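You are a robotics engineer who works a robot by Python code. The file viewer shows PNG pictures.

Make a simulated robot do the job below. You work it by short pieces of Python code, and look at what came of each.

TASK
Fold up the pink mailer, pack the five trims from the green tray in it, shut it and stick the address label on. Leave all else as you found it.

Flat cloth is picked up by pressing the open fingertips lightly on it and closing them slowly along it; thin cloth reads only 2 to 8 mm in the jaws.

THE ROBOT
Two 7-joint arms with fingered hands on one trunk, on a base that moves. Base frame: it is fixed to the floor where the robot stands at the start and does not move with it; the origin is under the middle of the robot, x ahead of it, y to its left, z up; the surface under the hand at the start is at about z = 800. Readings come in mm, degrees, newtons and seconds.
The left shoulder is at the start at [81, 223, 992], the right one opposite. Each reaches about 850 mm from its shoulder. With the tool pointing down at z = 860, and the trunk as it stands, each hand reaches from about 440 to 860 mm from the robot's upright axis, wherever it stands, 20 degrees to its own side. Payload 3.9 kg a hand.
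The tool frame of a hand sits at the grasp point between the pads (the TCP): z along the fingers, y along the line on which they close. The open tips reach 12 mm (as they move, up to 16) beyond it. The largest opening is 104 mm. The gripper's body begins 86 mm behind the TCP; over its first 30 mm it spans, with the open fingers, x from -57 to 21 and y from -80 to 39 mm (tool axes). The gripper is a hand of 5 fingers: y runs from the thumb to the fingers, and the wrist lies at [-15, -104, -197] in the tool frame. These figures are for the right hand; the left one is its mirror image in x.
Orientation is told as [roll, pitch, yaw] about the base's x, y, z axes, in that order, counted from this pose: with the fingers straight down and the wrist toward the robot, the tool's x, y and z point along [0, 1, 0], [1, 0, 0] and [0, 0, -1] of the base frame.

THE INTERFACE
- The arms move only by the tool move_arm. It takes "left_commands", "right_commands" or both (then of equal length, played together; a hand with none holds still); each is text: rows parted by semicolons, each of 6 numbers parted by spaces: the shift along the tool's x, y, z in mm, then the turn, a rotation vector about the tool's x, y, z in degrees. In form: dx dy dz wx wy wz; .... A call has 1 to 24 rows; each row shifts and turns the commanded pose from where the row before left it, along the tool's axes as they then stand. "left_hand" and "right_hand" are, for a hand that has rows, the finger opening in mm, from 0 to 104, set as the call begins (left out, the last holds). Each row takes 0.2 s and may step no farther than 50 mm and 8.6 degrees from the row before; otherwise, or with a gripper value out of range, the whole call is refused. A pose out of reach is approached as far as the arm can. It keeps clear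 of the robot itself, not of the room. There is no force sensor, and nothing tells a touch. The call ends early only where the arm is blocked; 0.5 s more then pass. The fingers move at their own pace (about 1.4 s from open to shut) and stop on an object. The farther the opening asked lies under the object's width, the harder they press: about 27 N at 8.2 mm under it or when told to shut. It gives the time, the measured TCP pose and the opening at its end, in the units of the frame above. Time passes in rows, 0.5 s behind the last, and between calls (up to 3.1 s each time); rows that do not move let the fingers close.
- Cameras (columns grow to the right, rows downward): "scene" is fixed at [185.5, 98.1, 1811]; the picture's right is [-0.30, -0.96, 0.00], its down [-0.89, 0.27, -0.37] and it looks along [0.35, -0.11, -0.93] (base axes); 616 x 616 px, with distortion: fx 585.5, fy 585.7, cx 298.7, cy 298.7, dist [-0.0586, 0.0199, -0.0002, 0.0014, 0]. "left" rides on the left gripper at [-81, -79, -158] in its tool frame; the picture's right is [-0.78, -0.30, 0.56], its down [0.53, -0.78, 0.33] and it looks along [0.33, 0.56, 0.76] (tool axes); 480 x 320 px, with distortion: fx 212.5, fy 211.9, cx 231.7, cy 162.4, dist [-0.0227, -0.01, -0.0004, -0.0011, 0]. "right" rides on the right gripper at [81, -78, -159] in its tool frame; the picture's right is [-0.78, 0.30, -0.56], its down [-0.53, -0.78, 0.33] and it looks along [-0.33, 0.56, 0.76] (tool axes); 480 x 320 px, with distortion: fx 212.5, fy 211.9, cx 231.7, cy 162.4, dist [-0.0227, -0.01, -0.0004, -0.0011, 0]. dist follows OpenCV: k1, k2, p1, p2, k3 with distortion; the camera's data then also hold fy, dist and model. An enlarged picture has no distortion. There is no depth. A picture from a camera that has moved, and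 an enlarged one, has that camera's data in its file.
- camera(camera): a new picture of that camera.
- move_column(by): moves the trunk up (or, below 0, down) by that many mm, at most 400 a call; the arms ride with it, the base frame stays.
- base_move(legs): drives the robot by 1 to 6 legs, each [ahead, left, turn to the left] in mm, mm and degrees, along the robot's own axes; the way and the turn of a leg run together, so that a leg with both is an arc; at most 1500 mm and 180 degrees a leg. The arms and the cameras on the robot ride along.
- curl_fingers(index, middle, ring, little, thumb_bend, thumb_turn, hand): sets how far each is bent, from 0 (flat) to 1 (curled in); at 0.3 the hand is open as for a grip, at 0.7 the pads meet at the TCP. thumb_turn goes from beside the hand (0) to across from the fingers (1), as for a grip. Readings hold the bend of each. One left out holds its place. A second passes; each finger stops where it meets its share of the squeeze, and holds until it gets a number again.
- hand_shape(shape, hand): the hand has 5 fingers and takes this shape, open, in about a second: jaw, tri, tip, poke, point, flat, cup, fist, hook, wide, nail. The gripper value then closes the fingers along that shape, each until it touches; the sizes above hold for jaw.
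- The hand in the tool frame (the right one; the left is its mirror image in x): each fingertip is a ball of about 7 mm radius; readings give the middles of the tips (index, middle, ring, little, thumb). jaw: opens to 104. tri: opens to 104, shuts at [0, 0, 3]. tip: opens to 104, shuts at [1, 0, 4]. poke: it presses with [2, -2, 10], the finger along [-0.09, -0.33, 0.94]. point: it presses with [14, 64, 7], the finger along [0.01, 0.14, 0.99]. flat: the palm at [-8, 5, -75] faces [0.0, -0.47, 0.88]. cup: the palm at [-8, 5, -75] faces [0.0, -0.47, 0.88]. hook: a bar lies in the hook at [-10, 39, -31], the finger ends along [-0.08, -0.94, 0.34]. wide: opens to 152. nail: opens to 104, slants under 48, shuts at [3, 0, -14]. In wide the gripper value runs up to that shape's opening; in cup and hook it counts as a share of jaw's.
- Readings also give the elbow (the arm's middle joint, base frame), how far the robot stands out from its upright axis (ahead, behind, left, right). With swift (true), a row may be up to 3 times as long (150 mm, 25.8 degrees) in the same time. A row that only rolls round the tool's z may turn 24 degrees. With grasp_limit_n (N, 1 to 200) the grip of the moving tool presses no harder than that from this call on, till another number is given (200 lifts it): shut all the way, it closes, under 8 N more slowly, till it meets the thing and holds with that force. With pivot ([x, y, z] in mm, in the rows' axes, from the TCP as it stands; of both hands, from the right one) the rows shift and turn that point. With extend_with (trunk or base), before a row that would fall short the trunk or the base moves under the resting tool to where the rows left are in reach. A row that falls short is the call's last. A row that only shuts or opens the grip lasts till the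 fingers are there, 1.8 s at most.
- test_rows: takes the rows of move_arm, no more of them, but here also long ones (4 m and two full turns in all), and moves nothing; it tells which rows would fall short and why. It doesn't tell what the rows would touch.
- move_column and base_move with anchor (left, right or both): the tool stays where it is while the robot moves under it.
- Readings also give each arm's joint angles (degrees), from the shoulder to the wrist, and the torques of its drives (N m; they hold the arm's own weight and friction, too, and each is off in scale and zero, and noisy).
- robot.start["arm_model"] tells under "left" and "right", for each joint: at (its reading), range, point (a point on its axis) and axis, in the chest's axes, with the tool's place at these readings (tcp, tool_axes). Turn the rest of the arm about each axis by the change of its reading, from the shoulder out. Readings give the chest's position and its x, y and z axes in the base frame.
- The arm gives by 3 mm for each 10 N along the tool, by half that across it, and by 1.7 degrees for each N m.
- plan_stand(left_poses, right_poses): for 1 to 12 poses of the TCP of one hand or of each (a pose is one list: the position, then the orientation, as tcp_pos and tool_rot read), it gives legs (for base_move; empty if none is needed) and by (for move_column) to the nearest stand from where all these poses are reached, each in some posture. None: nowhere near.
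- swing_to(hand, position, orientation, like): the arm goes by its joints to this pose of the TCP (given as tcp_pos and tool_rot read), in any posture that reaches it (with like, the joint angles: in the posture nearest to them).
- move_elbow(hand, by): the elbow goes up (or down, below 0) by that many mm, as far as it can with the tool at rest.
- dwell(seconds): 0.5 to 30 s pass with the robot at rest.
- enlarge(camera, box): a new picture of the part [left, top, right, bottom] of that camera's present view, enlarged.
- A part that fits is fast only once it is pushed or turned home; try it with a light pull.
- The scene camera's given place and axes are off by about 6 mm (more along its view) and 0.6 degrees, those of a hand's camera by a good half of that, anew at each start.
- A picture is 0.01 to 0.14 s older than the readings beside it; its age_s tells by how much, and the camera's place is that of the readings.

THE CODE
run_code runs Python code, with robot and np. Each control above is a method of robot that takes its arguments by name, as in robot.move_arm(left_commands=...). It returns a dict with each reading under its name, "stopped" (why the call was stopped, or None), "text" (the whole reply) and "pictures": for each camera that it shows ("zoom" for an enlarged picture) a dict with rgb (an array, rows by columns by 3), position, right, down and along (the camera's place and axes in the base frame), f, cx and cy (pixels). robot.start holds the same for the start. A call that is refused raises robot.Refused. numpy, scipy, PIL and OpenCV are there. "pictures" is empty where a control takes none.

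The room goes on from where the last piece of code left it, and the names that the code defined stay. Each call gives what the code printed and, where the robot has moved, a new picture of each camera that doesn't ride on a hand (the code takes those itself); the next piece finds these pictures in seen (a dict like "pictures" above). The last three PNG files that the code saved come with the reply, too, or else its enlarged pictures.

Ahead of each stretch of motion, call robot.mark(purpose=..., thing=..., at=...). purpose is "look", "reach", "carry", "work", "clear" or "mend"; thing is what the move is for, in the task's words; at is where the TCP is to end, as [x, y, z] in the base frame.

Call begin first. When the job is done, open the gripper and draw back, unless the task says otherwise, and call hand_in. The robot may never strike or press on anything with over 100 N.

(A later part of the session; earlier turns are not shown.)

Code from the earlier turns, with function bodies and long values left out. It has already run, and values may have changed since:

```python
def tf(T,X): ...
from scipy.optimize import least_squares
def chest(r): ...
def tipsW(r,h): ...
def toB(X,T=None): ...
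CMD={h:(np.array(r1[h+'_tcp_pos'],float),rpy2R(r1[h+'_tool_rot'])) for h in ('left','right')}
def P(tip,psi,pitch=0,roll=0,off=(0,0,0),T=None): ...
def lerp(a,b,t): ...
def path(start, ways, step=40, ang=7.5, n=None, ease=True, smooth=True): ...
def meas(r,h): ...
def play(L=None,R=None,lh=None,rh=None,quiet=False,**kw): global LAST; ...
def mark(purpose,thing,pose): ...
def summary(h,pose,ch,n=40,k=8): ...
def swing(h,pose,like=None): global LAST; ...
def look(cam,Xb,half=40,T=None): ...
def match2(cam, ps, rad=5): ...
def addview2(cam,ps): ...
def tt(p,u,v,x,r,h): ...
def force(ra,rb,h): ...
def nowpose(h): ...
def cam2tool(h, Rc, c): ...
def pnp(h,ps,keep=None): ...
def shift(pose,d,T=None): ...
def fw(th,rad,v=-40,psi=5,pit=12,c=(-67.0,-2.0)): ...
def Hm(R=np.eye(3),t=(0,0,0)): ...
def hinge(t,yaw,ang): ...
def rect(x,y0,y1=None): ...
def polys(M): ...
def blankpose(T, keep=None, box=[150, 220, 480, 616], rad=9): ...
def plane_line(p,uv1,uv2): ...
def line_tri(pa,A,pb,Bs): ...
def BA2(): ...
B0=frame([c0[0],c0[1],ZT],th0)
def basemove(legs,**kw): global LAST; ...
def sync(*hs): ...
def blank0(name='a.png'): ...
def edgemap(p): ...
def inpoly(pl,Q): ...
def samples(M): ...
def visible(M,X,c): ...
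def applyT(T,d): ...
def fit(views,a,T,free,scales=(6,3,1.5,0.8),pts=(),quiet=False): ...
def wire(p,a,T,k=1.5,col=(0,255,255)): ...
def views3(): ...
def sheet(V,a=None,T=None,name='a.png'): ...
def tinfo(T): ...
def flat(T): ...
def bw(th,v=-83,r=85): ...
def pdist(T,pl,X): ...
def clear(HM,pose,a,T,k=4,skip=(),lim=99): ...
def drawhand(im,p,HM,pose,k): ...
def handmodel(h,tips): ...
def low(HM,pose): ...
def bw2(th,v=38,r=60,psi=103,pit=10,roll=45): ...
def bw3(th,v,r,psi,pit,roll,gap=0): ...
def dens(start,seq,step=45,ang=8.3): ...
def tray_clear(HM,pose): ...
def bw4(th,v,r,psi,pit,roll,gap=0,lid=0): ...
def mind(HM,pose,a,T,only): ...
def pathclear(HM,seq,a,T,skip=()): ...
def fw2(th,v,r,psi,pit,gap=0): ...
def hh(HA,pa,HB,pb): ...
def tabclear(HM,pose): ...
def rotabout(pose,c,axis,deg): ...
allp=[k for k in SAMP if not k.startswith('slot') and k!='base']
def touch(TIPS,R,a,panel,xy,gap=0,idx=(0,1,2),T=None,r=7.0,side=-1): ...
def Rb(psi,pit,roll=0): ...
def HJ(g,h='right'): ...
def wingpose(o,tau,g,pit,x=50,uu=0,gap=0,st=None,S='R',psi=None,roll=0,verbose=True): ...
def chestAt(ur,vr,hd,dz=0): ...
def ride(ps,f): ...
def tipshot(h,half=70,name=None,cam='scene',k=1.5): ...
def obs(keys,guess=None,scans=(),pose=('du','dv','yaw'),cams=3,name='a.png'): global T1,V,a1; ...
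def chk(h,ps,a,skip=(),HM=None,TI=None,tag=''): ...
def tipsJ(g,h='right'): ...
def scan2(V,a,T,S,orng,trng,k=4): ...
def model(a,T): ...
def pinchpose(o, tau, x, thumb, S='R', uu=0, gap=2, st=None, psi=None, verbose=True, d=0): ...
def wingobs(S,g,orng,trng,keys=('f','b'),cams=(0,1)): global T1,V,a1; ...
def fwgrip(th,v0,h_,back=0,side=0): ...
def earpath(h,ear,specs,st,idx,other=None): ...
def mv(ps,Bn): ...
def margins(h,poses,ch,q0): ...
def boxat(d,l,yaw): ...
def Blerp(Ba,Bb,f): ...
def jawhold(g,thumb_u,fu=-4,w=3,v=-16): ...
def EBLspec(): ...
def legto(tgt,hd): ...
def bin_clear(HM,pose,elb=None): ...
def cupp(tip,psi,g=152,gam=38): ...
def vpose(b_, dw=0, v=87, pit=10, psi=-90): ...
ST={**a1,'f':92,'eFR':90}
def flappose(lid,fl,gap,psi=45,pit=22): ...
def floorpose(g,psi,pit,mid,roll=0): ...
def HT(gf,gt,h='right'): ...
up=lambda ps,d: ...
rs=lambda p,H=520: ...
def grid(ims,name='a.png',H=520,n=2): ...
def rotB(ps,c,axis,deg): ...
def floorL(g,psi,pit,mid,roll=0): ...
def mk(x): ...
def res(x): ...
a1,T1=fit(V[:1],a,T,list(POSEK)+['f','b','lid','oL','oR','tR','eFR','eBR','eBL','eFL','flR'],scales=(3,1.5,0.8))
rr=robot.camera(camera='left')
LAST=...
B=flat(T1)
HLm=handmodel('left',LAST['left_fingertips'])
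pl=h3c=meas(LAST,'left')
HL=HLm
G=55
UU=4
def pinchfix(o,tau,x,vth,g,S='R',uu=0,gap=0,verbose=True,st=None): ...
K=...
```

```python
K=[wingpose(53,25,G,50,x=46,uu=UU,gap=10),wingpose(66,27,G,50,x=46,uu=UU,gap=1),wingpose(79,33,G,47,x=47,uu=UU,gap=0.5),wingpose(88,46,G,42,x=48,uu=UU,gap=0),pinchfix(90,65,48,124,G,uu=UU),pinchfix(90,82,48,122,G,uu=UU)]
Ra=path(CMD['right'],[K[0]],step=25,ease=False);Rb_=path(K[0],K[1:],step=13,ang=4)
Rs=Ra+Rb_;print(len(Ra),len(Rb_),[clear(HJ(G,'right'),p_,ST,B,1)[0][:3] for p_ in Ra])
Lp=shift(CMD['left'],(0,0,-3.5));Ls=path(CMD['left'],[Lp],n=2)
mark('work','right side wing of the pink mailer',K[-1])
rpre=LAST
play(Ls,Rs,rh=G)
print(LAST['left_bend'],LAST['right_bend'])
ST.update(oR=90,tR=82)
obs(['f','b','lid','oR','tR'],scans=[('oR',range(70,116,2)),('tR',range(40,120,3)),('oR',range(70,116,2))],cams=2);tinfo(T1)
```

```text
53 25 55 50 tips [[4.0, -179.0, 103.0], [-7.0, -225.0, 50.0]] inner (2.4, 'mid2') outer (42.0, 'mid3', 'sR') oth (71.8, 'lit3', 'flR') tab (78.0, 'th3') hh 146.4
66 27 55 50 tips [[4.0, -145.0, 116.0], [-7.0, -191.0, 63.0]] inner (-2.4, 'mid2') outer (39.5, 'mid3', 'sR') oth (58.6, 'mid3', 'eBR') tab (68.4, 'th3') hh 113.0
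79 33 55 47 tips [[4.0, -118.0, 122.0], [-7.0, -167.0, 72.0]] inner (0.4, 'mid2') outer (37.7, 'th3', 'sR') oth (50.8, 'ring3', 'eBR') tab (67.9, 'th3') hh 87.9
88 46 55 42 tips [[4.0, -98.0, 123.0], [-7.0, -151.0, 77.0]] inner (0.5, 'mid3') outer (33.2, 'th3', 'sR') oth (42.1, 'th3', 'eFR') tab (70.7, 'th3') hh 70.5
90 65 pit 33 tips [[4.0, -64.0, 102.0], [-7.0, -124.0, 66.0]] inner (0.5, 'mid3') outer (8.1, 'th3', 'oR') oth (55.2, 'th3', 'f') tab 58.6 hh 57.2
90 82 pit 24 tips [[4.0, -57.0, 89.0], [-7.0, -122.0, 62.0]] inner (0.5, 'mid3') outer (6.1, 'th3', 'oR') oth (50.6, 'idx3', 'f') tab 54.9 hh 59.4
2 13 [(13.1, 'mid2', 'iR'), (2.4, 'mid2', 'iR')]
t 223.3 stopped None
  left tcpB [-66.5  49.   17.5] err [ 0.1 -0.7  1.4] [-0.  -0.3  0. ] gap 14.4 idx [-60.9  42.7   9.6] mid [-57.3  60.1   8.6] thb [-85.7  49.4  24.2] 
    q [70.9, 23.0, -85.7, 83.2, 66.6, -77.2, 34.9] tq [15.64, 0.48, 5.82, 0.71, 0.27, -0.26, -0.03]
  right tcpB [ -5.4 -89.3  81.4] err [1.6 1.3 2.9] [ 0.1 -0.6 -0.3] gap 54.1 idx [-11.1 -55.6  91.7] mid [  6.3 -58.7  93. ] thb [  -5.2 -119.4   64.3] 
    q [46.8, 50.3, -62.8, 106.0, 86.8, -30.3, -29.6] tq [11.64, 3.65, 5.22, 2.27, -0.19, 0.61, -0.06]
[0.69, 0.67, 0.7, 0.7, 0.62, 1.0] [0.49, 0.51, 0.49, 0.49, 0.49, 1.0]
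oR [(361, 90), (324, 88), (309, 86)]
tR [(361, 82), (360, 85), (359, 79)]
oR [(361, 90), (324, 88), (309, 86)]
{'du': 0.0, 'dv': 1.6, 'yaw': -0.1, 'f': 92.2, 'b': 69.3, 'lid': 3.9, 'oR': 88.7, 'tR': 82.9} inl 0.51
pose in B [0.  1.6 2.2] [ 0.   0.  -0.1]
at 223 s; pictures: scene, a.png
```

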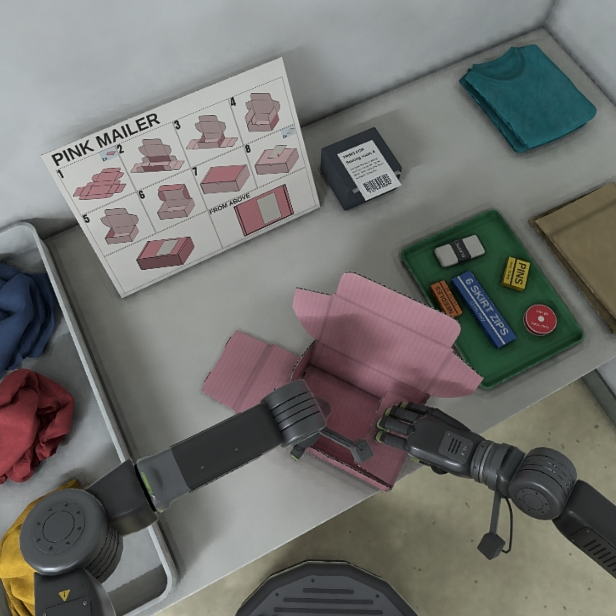

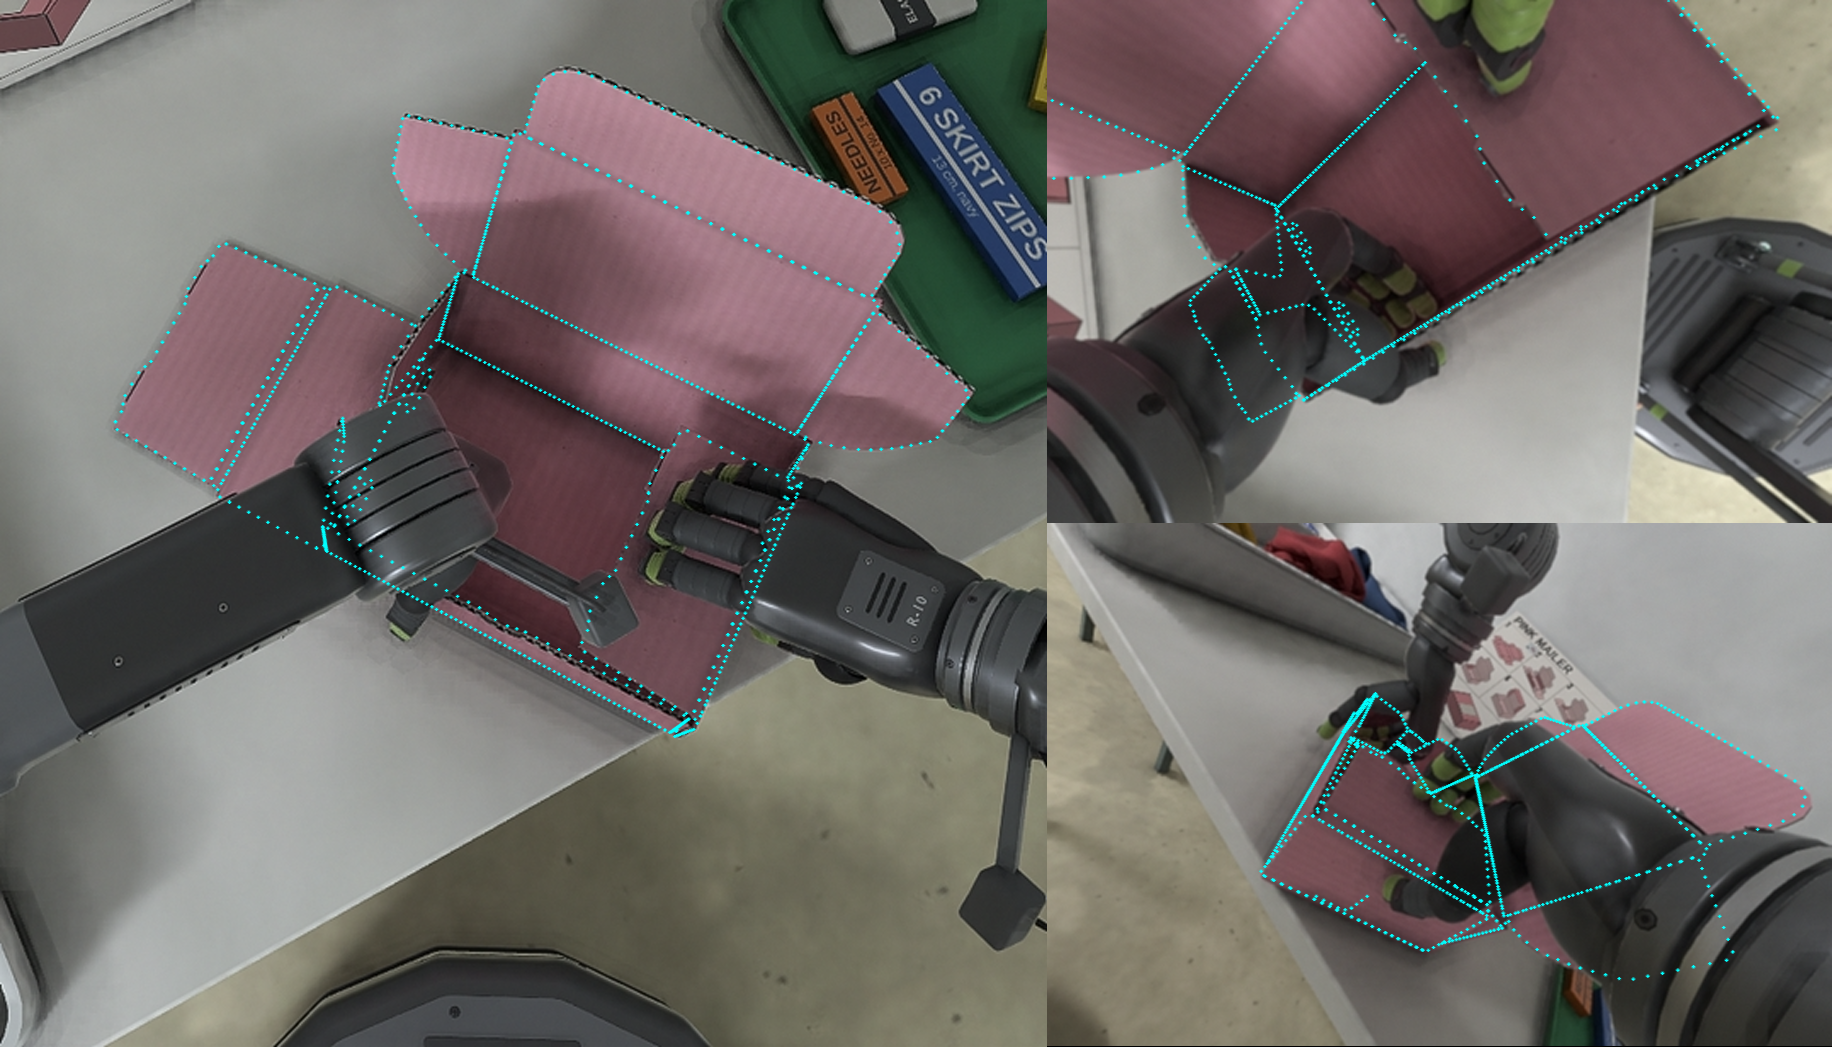

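```python
B=flat(T1);ST.update(oR=89,tR=83,b=69.5,lid=3.8);T0=B@Hm(t=(0,0,2.2))
a=look('scene',(62,-98,70),35);b=look('scene',(-62,-95,70),35);c=look('right',(-62,-100,66),35);d=look('right',(66,-104,62),40)
grid([a['rgb'],b['rgb'],wire(a,ST,T0,1.0),c['rgb'],d['rgb']],H=480,n=3)
```

```text
at 223 s; pictures: a.png
```

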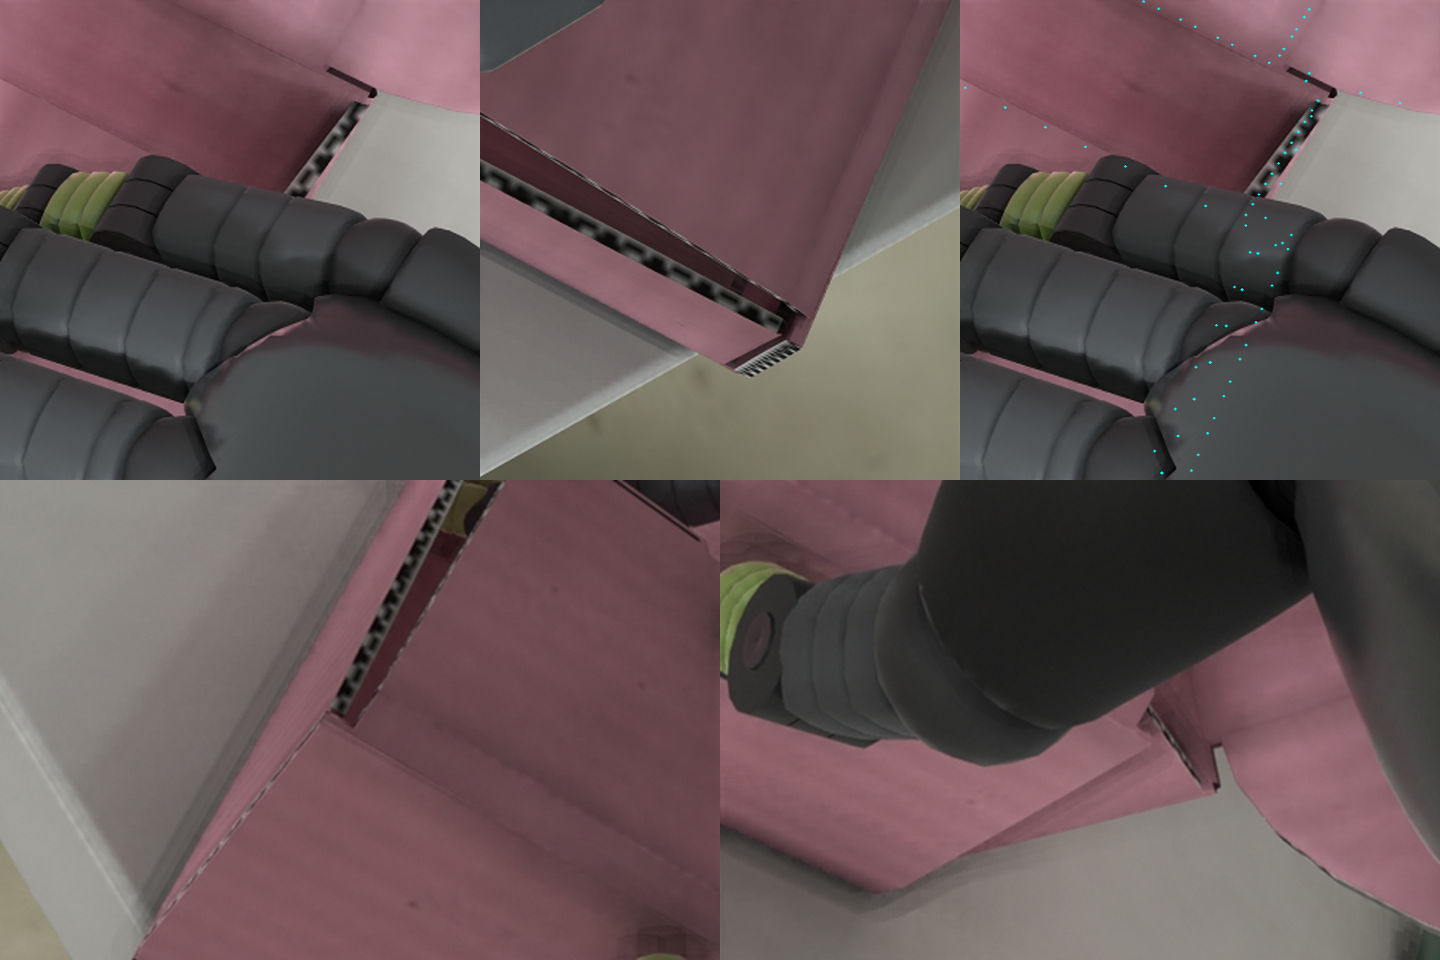

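```python
K=[pinchfix(90,95,47,121,G,uu=UU,gap=-2),pinchfix(90,108,47,120,G,uu=UU,gap=-2),pinchfix(90,120,46,120,G,uu=UU,gap=-2)]
Rs=path(CMD['right'],K,step=9,ang=3)
mark('work','right side wing of the pink mailer',K[-1])
play(R=Rs)
print(LAST['right_bend'])
ST.update(oR=89,tR=120)
obs(['f','b','lid','oR','tR'],scans=[('tR',range(90,140,3)),('oR',range(70,106,2))],cams=2);tinfo(T1)
```

```text
90 95 pit 23 tips [[4.0, -56.0, 76.0], [-7.0, -121.0, 50.0]] inner (-1.5, 'mid3') outer (5.1, 'th3', 'oR') oth (42.5, 'th3', 'base') tab 42.7 hh 66.6
90 108 pit 26 tips [[4.0, -56.0, 64.0], [-7.0, -120.0, 35.0]] inner (-1.5, 'mid3') outer (4.1, 'th3', 'oR') oth (28.4, 'th3', 'base') tab 28.3 hh 66.3
90 120 pit 32 tips [[4.0, -60.0, 55.0], [-7.0, -120.0, 19.0]] inner (-1.5, 'mid3') outer (4.1, 'th3', 'oR') oth (14.0, 'th3', 'base') tab 12.3 hh 70.7
t 225.1 stopped None
  right tcpB [ -4.  -90.5  59.9] err [ 3.   0.6 19.8] [ 1.7 -2.9 -0.8] gap 61.8 idx [-10.  -56.2  78.9] mid [  8.  -52.6  80.4] thb [  -3.8 -116.9   37.5] 
    q [34.2, 48.0, -54.6, 101.0, 108.1, -23.7, -59.5] tq [-1.85, 4.99, -5.58, -3.72, -2.23, -3.0, -0.22]
[0.45, 0.42, 0.48, 0.49, 0.49, 1.0]
tR [(347, 90), (344, 93), (341, 96)]
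oR [(334, 90), (326, 88), (299, 92)]
{'du': -0.3, 'dv': 0.9, 'yaw': 0.2, 'f': 95.0, 'b': 69.5, 'lid': 3.2, 'oR': 88.8, 'tR': 84.6} inl 0.51
pose in B [-0.3  0.9  2.2] [0.  0.  0.2]
at 225 s; pictures: scene, a.png
```

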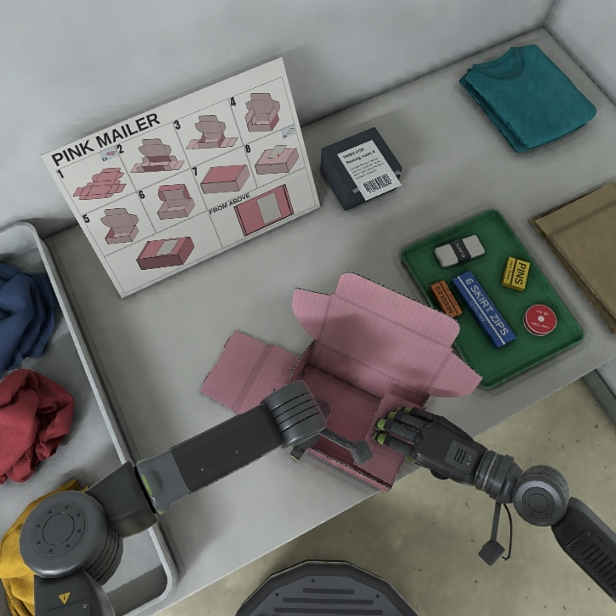

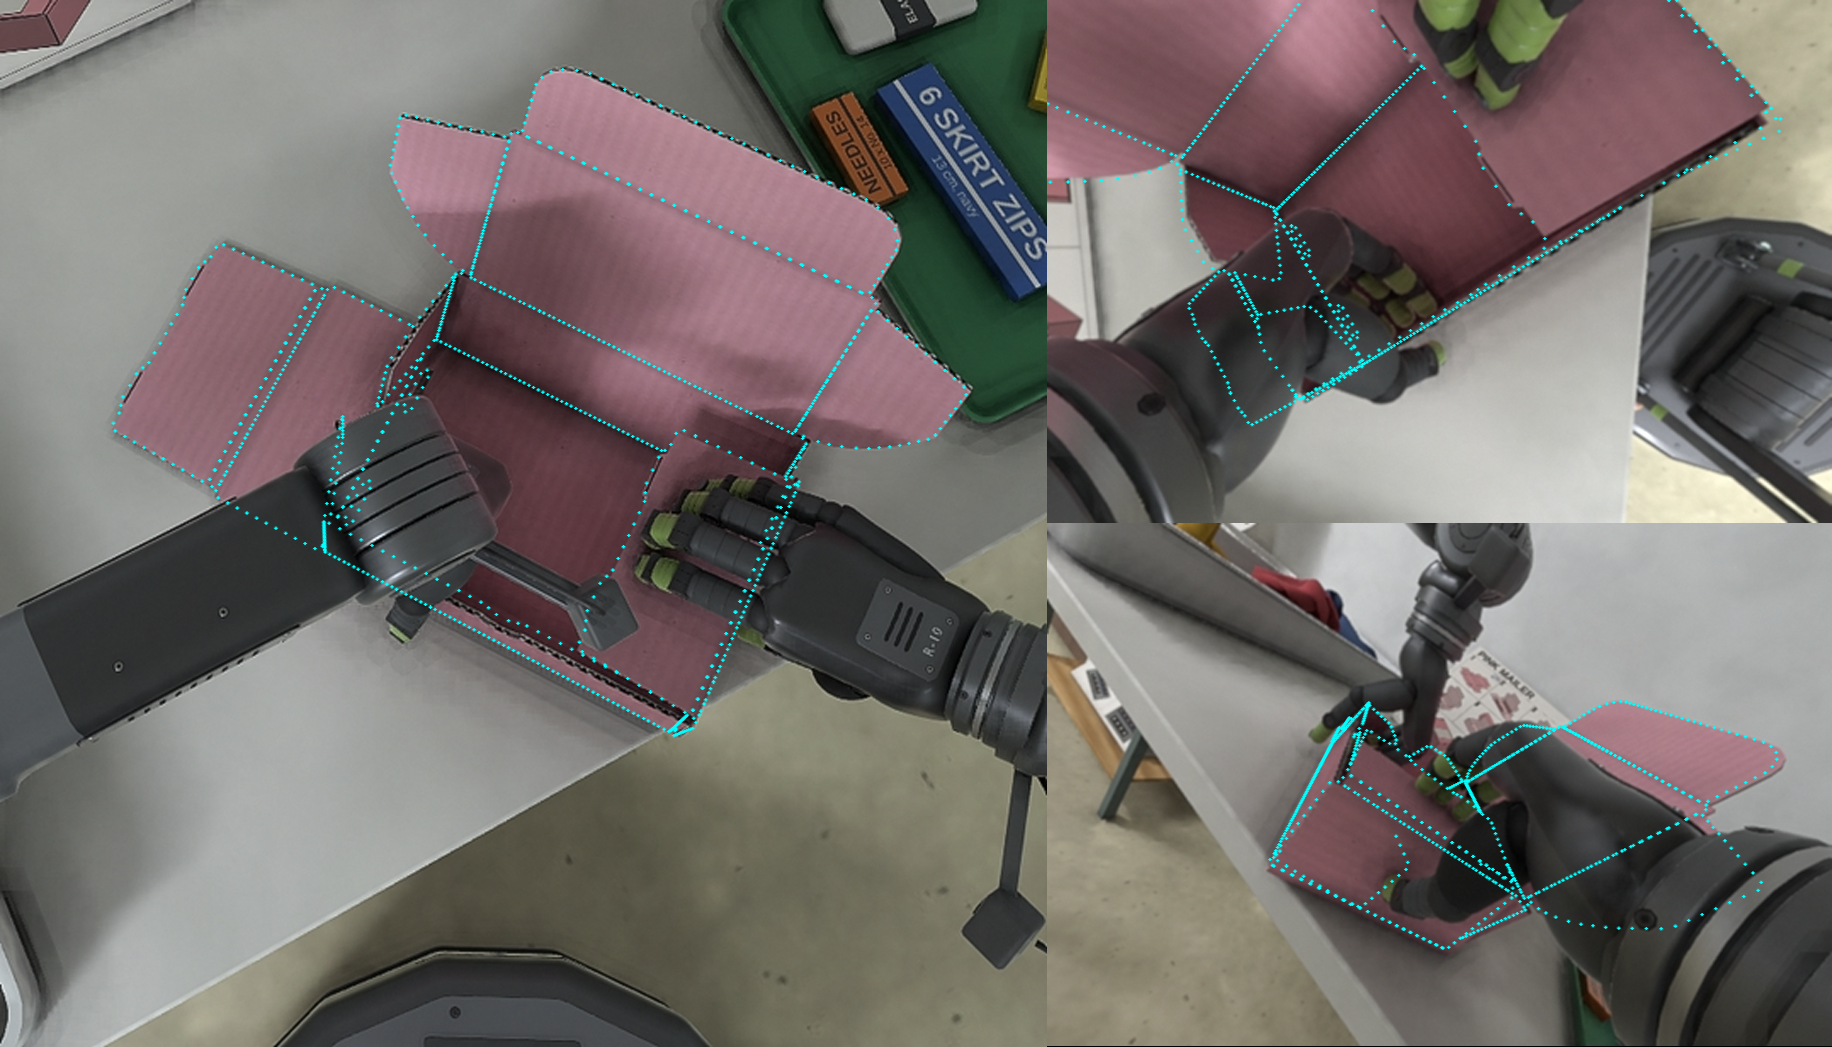

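```python
print(force(rpre,LAST,'right'));rjam=LAST
a=look('scene',(62,-95,70),35);b=look('scene',(-62,-95,70),35);c=look('right',(-62,-100,66),35);d=look('right',(70,-104,60),40);e=look('left',(-62,-95,66),40)
grid([a['rgb'],b['rgb'],e['rgb'],c['rgb'],d['rgb']],H=480,n=3)
```

```text
[ -1.4 -15.7  36.3]
at 225 s; pictures: a.png
```

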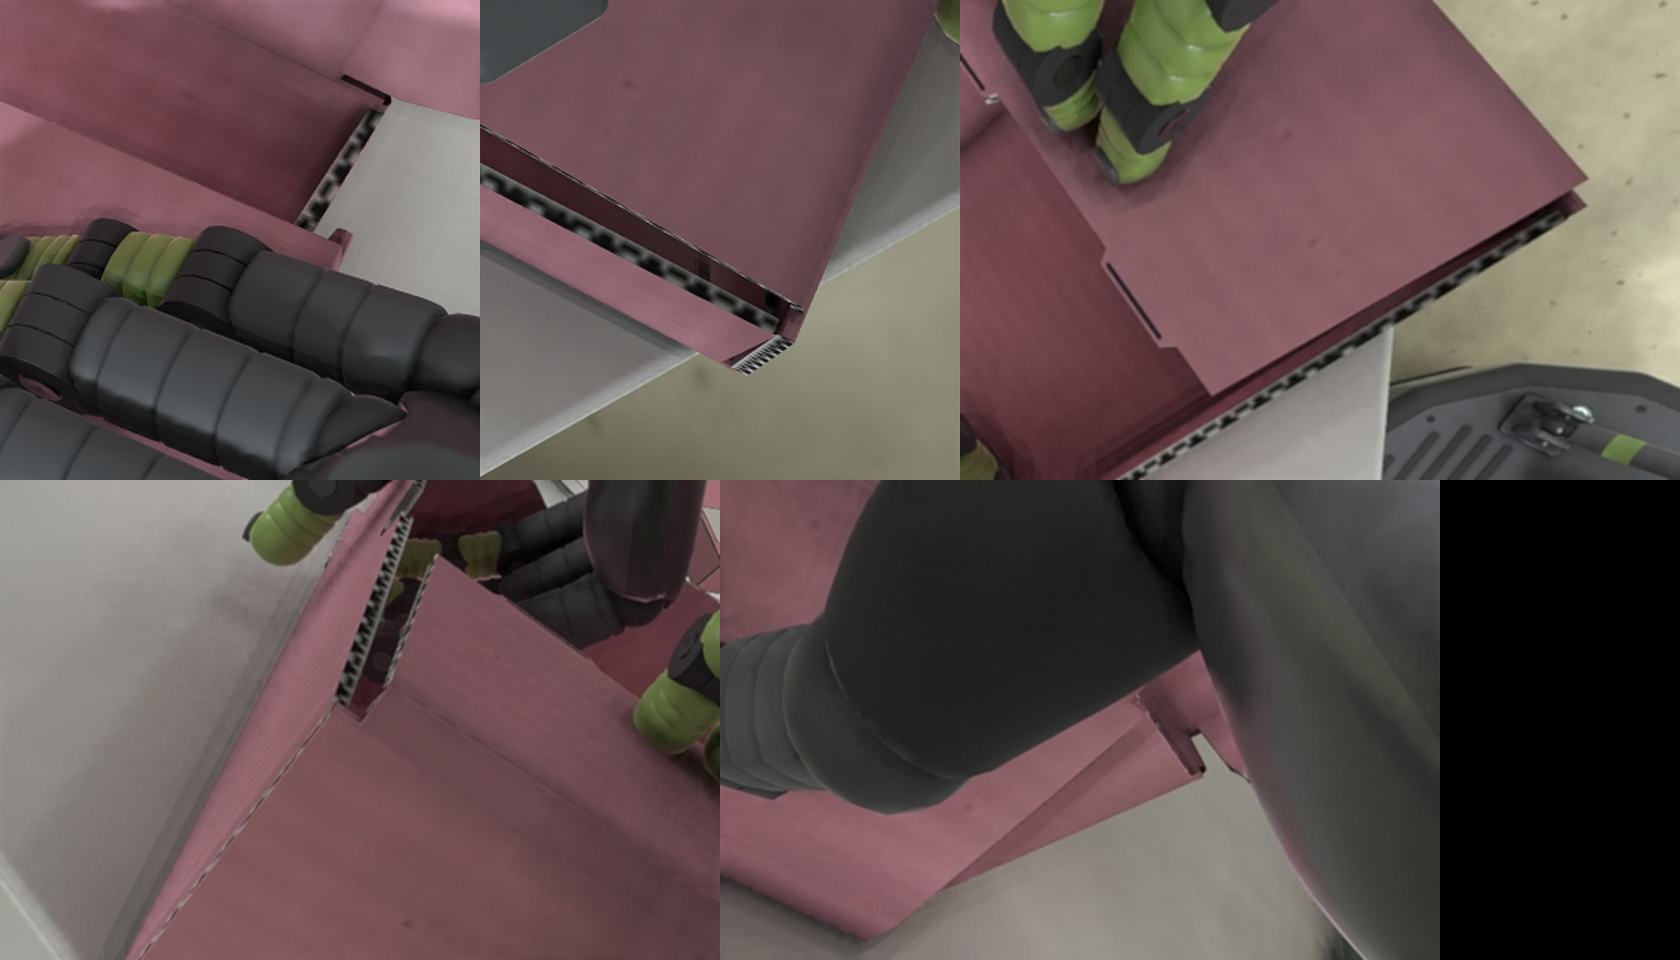

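```python
ST.update(oR=89,tR=84,f=91.5,b=69.5,lid=3.5,eBR=100)
print('B',B[:3,3],np.degrees(np.arctan2(B[1,0],B[0,0])),'tray',[toB(tf(B0,[u,v,0])).round().tolist() for u,v in ((-92,-277),(211,-277),(-92,-502))],'edge',[toB(tf(B0,[-153,v,0])).round().tolist() for v in (0,-100,-200)])
def leftpress(tau,x,g,psi,pit,uu=-44,gap=0,o=90,roll=0,f=88,verbose=True):
    a={**ST,'oR':o,'tR':tau,'f':f,'b':88,'lid':3};Tp=model(a,B)['iR'][0];F=toB(tf(Tp,[x,0,-(7.9+gap)]));F[0]=uu
    TI=tipsJ(g,'left');ps=P(F,psi,pit,roll,off=TI[0]);H_=HJ(g,'left')
    if verbose: print(tau,psi,pit,toB(ps[0]+TI[[0,1,2,4]]@ps[1].T).round().astype(int).tolist(),'inner',mind(H_,ps,a,B,['iR','sR'])[:2],'f',mind(H_,ps,a,B,['f'])[:2],'m',margins('left',[ps],chest(LAST),LAST['left_joint angles']))
    return ps
for psi,pit,g in ((-15,26,30),(-30,25,34),(-40,22,40),(-50,19,50)):
    for tau,x in ((80,42),(110,42),(140,42)): leftpress(tau,x,g,psi,pit,roll=-6)
def backpush(b,psi,pit,roll,v,w,g=20,gap=0,verbose=True):
    a={**ST,'b':b,'lid':3.5};TI=tipsJ(g,'right');H_=HJ(g,'right')
    u=69+w/np.tan(np.radians(b))+(7.9+gap)/np.sin(np.radians(b));ps=P([u,v,w],psi,pit,roll,off=TI[0])
    if verbose: print(b,psi,pit,roll,toB(ps[0]+TI[[0,1,3,4]]@ps[1].T).round().astype(int).tolist(),[c[:3] for c in clear(H_,ps,a,B,3)],'tray',tray_clear(H_,ps),'tab',tabclear(H_,ps),'m',margins('right',[ps],chest(LAST),LAST['right_joint angles']))
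    return ps
for psi,pit,roll in ((90,35,0),(110,35,0),(110,35,20),(110,35,-20),(90,35,25),(90,35,-25)):
    for b in (70,88): backpush(b,psi,pit,roll,-85,52,g=30)
```

```text
B [335.2 -25.4 801.3] -44.299880921501966 tray [[165.0, -193.0, 0.0], [344.0, 51.0, 0.0], [346.0, -326.0, 0.0]] edge [[-94.0, -78.0, 0.0], [-14.0, -137.0, 0.0], [67.0, -196.0, 0.0]]
80 -15 26 [[-44, -64, 89], [-40, -48, 87], [-36, -31, 90], [-82, -49, 70]] inner (-4.3, 'mid3') f (3.3, 'th3') m [25]
110 -15 26 [[-44, -61, 66], [-40, -44, 64], [-36, -28, 67], [-82, -46, 47]] inner (0.5, 'idx3') f (3.9, 'th3') m [28]
140 -15 26 [[-44, -69, 45], [-40, -53, 43], [-36, -36, 45], [-82, -54, 25]] inner (0.5, 'idx3') f (4.7, 'th3') m [30]
80 -30 25 [[-44, -64, 89], [-35, -49, 87], [-28, -35, 90], [-81, -38, 69]] inner (-4.1, 'mid3') f (1.6, 'th3') m [32]
110 -30 25 [[-44, -61, 66], [-35, -46, 64], [-28, -31, 66], [-81, -35, 46]] inner (0.5, 'idx3') f (2.4, 'th3') m [35]
140 -30 25 [[-44, -69, 45], [-35, -54, 43], [-28, -40, 45], [-81, -43, 24]] inner (0.5, 'idx3') f (3.2, 'th3') m [37]
80 -40 22 [[-44, -64, 89], [-33, -51, 87], [-23, -38, 90], [-81, -28, 69]] inner (-3.8, 'mid3') f (1.6, 'th3') m [38]
110 -40 22 [[-44, -61, 66], [-33, -48, 64], [-23, -35, 66], [-81, -25, 46]] inner (0.5, 'idx3') f (2.4, 'th3') m [41]
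140 -40 22 [[-44, -69, 45], [-33, -56, 42], [-23, -43, 45], [-81, -33, 24]] inner (0.5, 'idx3') f (3.1, 'th3') m [43]
80 -50 19 [[-44, -64, 89], [-31, -53, 87], [-18, -42, 90], [-81, -14, 69]] inner (-3.6, 'mid3') f (1.5, 'th3') m [45]
110 -50 19 [[-44, -61, 66], [-31, -50, 64], [-18, -39, 66], [-81, -11, 45]] inner (0.5, 'idx3') f (2.3, 'th3') m [48]
140 -50 19 [[-44, -69, 45], [-31, -58, 42], [-18, -47, 45], [-81, -19, 24]] inner (0.5, 'idx3') f (3.1, 'th3') m [50]
70 90 35 0 [[96, -85, 52], [113, -85, 52], [145, -94, 67], [102, -122, 27]] [(-12.1, 'palm', 'flR'), (-8.6, 'idx2', 'lid'), (-6.5, 'idx3', 'lid')] tray None tab (20.0, 'th3') m [48]
88 90 35 0 [[79, -85, 52], [96, -85, 52], [127, -94, 67], [85, -122, 27]] [(-4.4, 'palm', 'flR'), (-3.9, 'idx1', 'flR'), (-3.6, 'idx1', 'lid')] tray None tab (20.0, 'th3') m [48]
70 110 35 0 [[96, -85, 52], [112, -79, 52], [145, -77, 67], [115, -118, 27]] [(-10.2, 'idx1', 'flR'), (-7.9, 'idx2', 'lid'), (-7.9, 'idx3', 'lid')] tray 81.9 tab (20.0, 'th3') m [38]
88 110 35 0 [[79, -85, 52], [95, -79, 52], [127, -77, 67], [97, -118, 27]] [(-3.3, 'idx2', 'b'), (-3.3, 'idx2', 'lid'), (-3.3, 'idx3', 'b')] tray 81.9 tab (20.0, 'th3') m [42]
70 110 35 20 [[96, -85, 52], [111, -79, 46], [147, -76, 50], [106, -121, 26]] [(-2.3, 'idx2', 'lid'), (-2.3, 'idx3', 'lid'), (-1.5, 'idx3', 'b')] tray 71.2 tab (19.5, 'th3') m [5]
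88 110 35 20 [[79, -85, 52], [94, -79, 46], [129, -76, 50], [89, -121, 26]] [(0.5, 'idx3', 'b'), (2.4, 'idx2', 'b'), (2.4, 'idx2', 'lid')] tray 71.2 tab (19.5, 'th3') m [30]
70 110 35 -20 [[96, -85, 52], [111, -79, 58], [137, -80, 83], [122, -115, 31]] [(-12.0, 'palm', 'flR'), (-8.7, 'mid2', 'lid'), (-8.0, 'mid1', 'flR')] tray 85.6 tab (23.6, 'th3') m [47]
88 110 35 -20 [[79, -85, 52], [94, -79, 58], [119, -80, 83], [105, -115, 31]] [(-10.4, 'idx1', 'flR'), (-8.0, 'idx2', 'b'), (-8.0, 'idx3', 'b')] tray None tab (23.6, 'th3') m [47]
70 90 35 25 [[96, -85, 52], [112, -85, 45], [147, -94, 46], [91, -122, 27]] [(0.7, 'idx3', 'b'), (0.7, 'idx3', 'lid'), (1.0, 'idx2', 'lid')] tray 67.6 tab (19.8, 'th3') m [42]
88 90 35 25 [[79, -85, 52], [94, -85, 45], [129, -94, 46], [74, -122, 27]] [(0.5, 'idx3', 'b'), (5.4, 'idx3', 'lid'), (5.7, 'idx2', 'b')] tray None tab (19.8, 'th3') m [42]
70 90 35 -25 [[96, -85, 52], [112, -85, 59], [134, -94, 86], [112, -122, 32]] [(-9.1, 'ring1', 'lid'), (-8.9, 'ring1', 'flR'), (-8.5, 'mid2', 'lid')] tray None tab (24.9, 'th3') m [54]
88 90 35 -25 [[79, -85, 52], [94, -85, 59], [116, -94, 86], [95, -122, 32]] [(-10.6, 'mid1', 'flR'), (-9.1, 'mid1', 'lid'), (-8.3, 'palm', 'flR')] tray None tab (24.9, 'th3') m [55]
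at 225 s; pictures: none, as the robot has not moved
```

```python
Ke=pinchfix(90,80,47,122,G,uu=6,gap=0);Ks=pinchfix(90,80,47,122,G,uu=23,gap=0);Kh=pinchfix(90,87,47,122,G,uu=23,gap=-3)
Rs=path(CMD['right'],[Ke],n=3,ease=False)+[lerp(Ke,Ks,0.5),Ks,Kh]
mark('mend','right side wing of the pink mailer',Kh)
play(R=Rs);print(force(rpre,LAST,'right'))
obs(['f','b','lid','oR','tR'],scans=[('tR',range(70,110,2))],cams=1);tinfo(T1)
```

```text
90 80 pit 27 tips [[6.0, -59.0, 90.0], [-5.0, -122.0, 60.0]] inner (0.5, 'mid3') outer (6.1, 'th3', 'oR') oth (52.6, 'th3', 'base') tab 52.9 hh 61.5
90 80 pit 27 tips [[23.0, -59.0, 90.0], [12.0, -122.0, 60.0]] inner (0.5, 'mid3') outer (6.1, 'th3', 'oR') oth (41.9, 'lit3', 'lid') tab 52.9 hh 71.1
90 87 pit 23 tips [[23.0, -57.0, 81.0], [12.0, -122.0, 56.0]] inner (-2.5, 'mid3') outer (6.1, 'th3', 'oR') oth (39.5, 'lit3', 'lid') tab 48.7 hh 73.0
t 226.8 stopped None
  right tcpB [ 16.1 -89.8  75.3] err [4.1 0.4 3.5] [ 0.  -0.1 -0.5] gap 46.9 idx [ 10.7 -58.7  83.6] mid [ 27.4 -54.7  86.2] thb [  15.1 -112.4   62. ] 
    q [49.1, 48.9, -64.2, 101.1, 91.3, -31.4, -33.9] tq [11.57, 3.91, 5.29, 1.83, -0.26, 0.6, -0.2]
[ -7.1 -12.5   9. ]
tR [(22, 70), (21, 72), (20, 74)]
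{'du': 2.7, 'dv': 3.8, 'yaw': 2.9, 'f': 92.0, 'b': 69.7, 'lid': 3.2, 'oR': 88.9, 'tR': 53.8} inl 0.59
pose in B [2.7 3.8 2.2] [0.  0.  2.9]
at 227 s; pictures: scene, a.png
```

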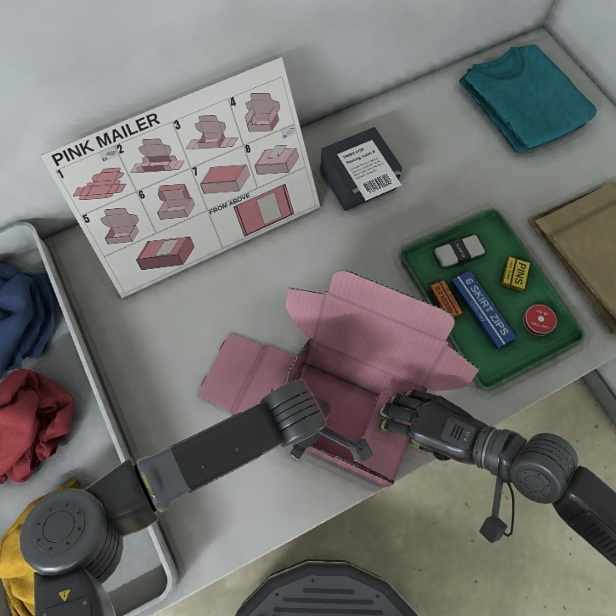

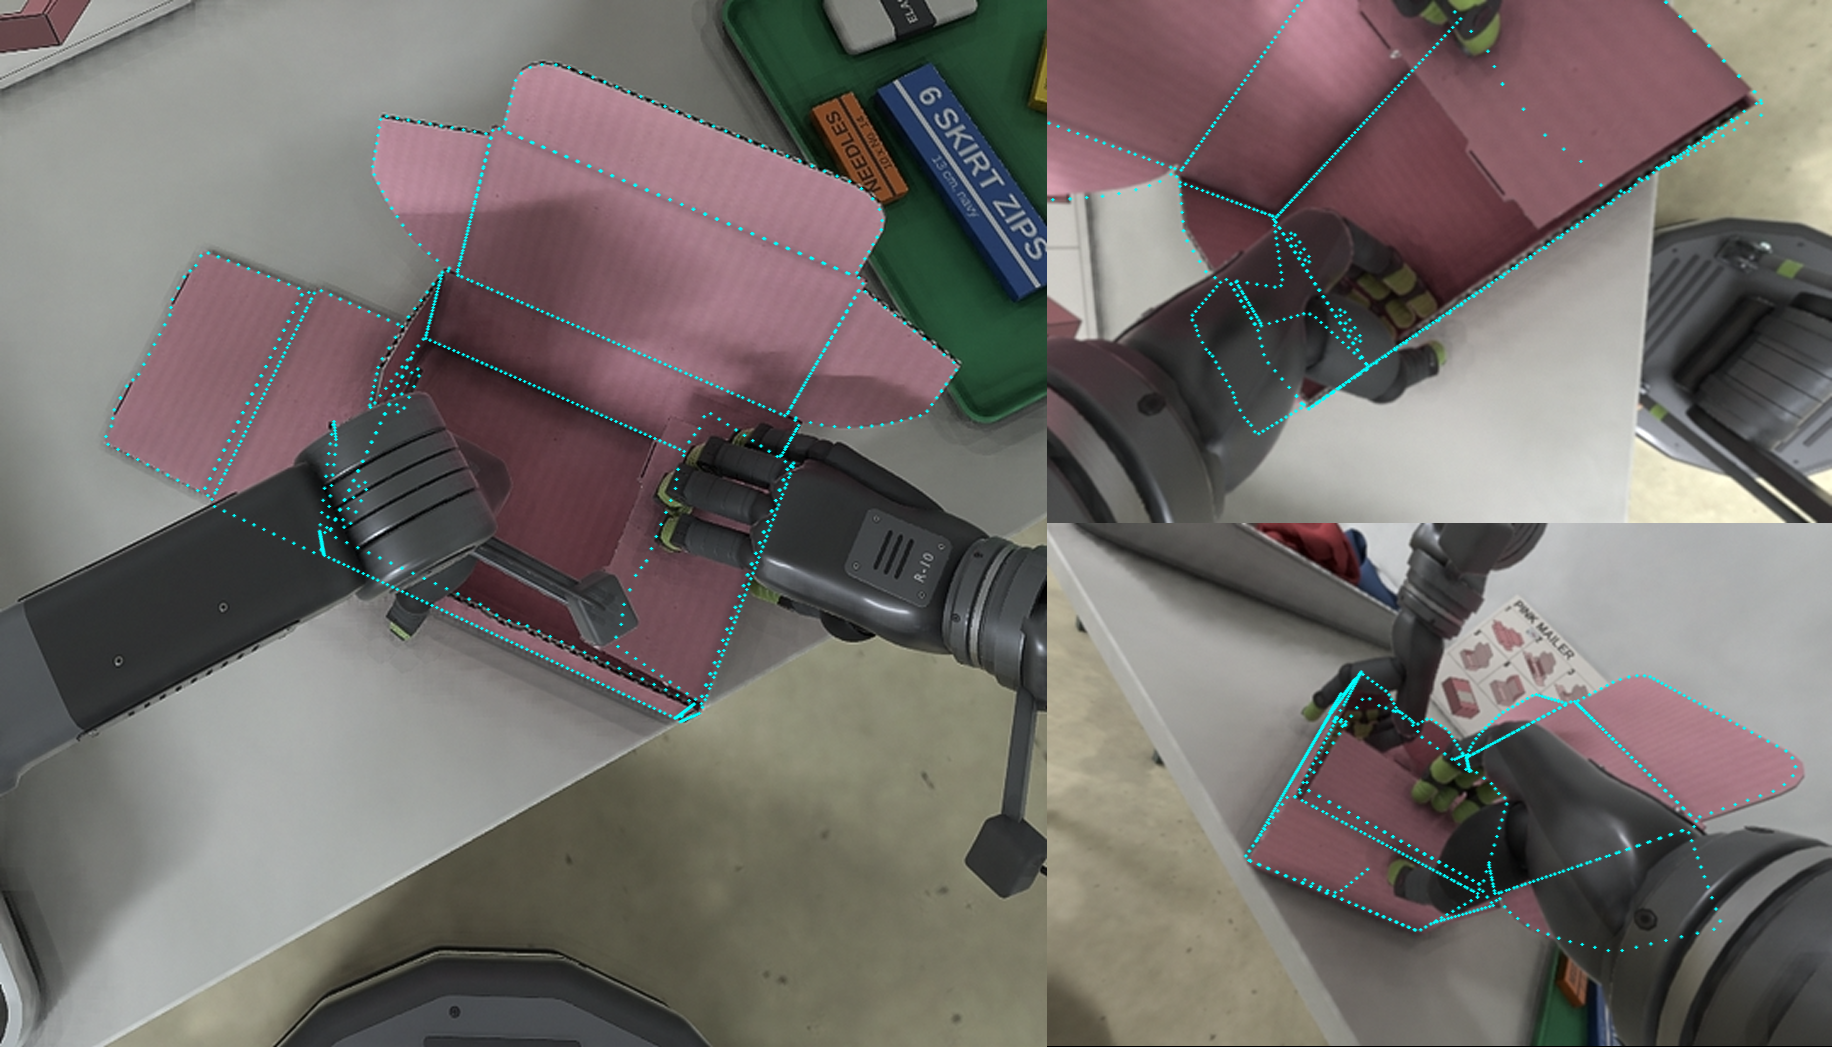

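```python
B=flat(T1);ST.update(tR=85)
obs(['oR','tR'],cams=2);tinfo(T1)
HRm=handmodel('right',LAST['right_fingertips']);pr=meas(LAST,'right');print(toB(tipsW(LAST,'right')).round(),toB(tipsW(LAST,'left')).round())
GL=40;HLg=HJ(GL,'left');TLg=tipsJ(GL,'left')
Lk=leftpress(86,43,GL,-30,32,uu=-44,roll=-2,gap=1.5)
c0=CMD['left'];Rmid=lerp(c0,Lk,0.45)[1]
def atTip(R,tip,off): return (tf(B,tip)-R@off,R)
w1=atTip(lerp(c0,Lk,0.08)[1],[-48,36,45],TLg[0]);w2=atTip(lerp(c0,Lk,0.4)[1],[-54,15,90],TLg[0]);w3=atTip(lerp(c0,Lk,0.8)[1],[-68,-40,97],TLg[0]);w4=shift(Lk,(-26,0,6));w5=shift(Lk,(0,0,4))
Ls=path(c0,[w1,w2,w3,w4],step=24,ease=True)+path(w4,[w5],n=4)+[Lk]
for ps in Ls: print(toB(ps[0]+TLg[[0,4]]@ps[1].T).round().astype(int).tolist(),[c[:3] for c in clear(HLg,ps,{**ST,'f':72},B,2)],hh(HLg,ps,HRm,pr))
print(margins('left',Ls,chest(LAST),LAST['left_joint angles']))
```

```text
{'du': 0.1, 'dv': -0.6, 'yaw': 0.1, 'oR': 89.2, 'tR': 86.7} inl 0.43
pose in B [ 0.1 -0.6  2.2] [0.  0.  0.1]
[[   5.  -63.   84.]
 [  22.  -60.   86.]
 [  39.  -64.   89.]
 [  52.  -73.   98.]
 [   6. -117.   62.]] [[-62.  40.  10.]
 [-59.  56.  10.]
 [-62.  73.  15.]
 [-52.  88.  23.]
 [-87.  47.  24.]]
86 -30 32 [[-44, -61, 87], [-35, -47, 86], [-28, -32, 89], [-82, -33, 58]] inner (0.1, 'mid3') f (3.4, 'th3') m [31]
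[[-46, 39, 14], [-94, 49, 41]] [(-5.6, 'th2', 'f'), (-5.6, 'th3', 'f')] (75.0, 'palm', 'mid2')
[[-48, 36, 39], [-97, 47, 63]] [(-0.8, 'th3', 'f'), (14.8, 'th2', 'f')] (72.8, 'idx1', 'mid2')
[[-49, 30, 58], [-100, 43, 76]] [(6.7, 'th3', 'f'), (28.8, 'idx3', 'f')] (70.5, 'idx1', 'mid2')
[[-51, 23, 74], [-103, 39, 85]] [(16.0, 'th3', 'f'), (31.7, 'idx3', 'f')] (65.9, 'idx1', 'idx2')
[[-54, 14, 87], [-106, 33, 93]] [(23.7, 'th3', 'f'), (34.8, 'idx3', 'f')] (63.7, 'idx1', 'idx2')
[[-57, 0, 92], [-108, 21, 91]] [(23.3, 'th3', 'f'), (31.4, 'idx3', 'iR')] (57.3, 'idx1', 'idx2')
[[-61, -15, 94], [-111, 8, 86]] [(20.2, 'idx3', 'iR'), (21.4, 'th3', 'f')] (52.5, 'idx2', 'idx2')
[[-65, -31, 96], [-112, -5, 82]] [(10.1, 'idx3', 'iR'), (19.0, 'mid3', 'iR')] (46.6, 'mid2', 'idx2')
[[-68, -45, 96], [-112, -18, 76]] [(8.6, 'idx3', 'iR'), (9.6, 'mid3', 'iR')] (42.8, 'mid2', 'idx2')
[[-69, -57, 94], [-110, -29, 67]] [(4.1, 'mid3', 'iR'), (7.8, 'idx3', 'iR')] (40.9, 'mid2', 'idx2')
[[-70, -61, 93], [-108, -33, 64]] [(3.8, 'mid3', 'iR'), (7.4, 'idx3', 'iR')] (41.0, 'mid2', 'idx2')
[[-65, -61, 92], [-103, -33, 64]] [(3.4, 'mid3', 'iR'), (5.4, 'th3', 'f')] (36.0, 'mid2', 'idx2')
[[-56, -61, 91], [-94, -33, 63]] [(-2.8, 'th3', 'f'), (2.7, 'mid3', 'iR')] (27.4, 'mid2', 'idx2')
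[[-47, -61, 91], [-86, -33, 62]] [(-7.5, 'th3', 'f'), (2.1, 'mid3', 'iR')] (19.0, 'mid2', 'idx2')
[[-44, -61, 91], [-82, -33, 62]] [(-6.4, 'th3', 'f'), (1.8, 'mid3', 'iR')] (15.6, 'mid2', 'idx2')
[[-44, -61, 87], [-82, -33, 58]] [(-7.6, 'th3', 'f'), (-2.2, 'mid3', 'iR')] (15.9, 'mid2', 'idx2')
[39, 39, 43, 40, 35, 30, 27, 24, 23, 24, 25, 26, 28, 30, 30, 31]
at 227 s; pictures: a.png
```

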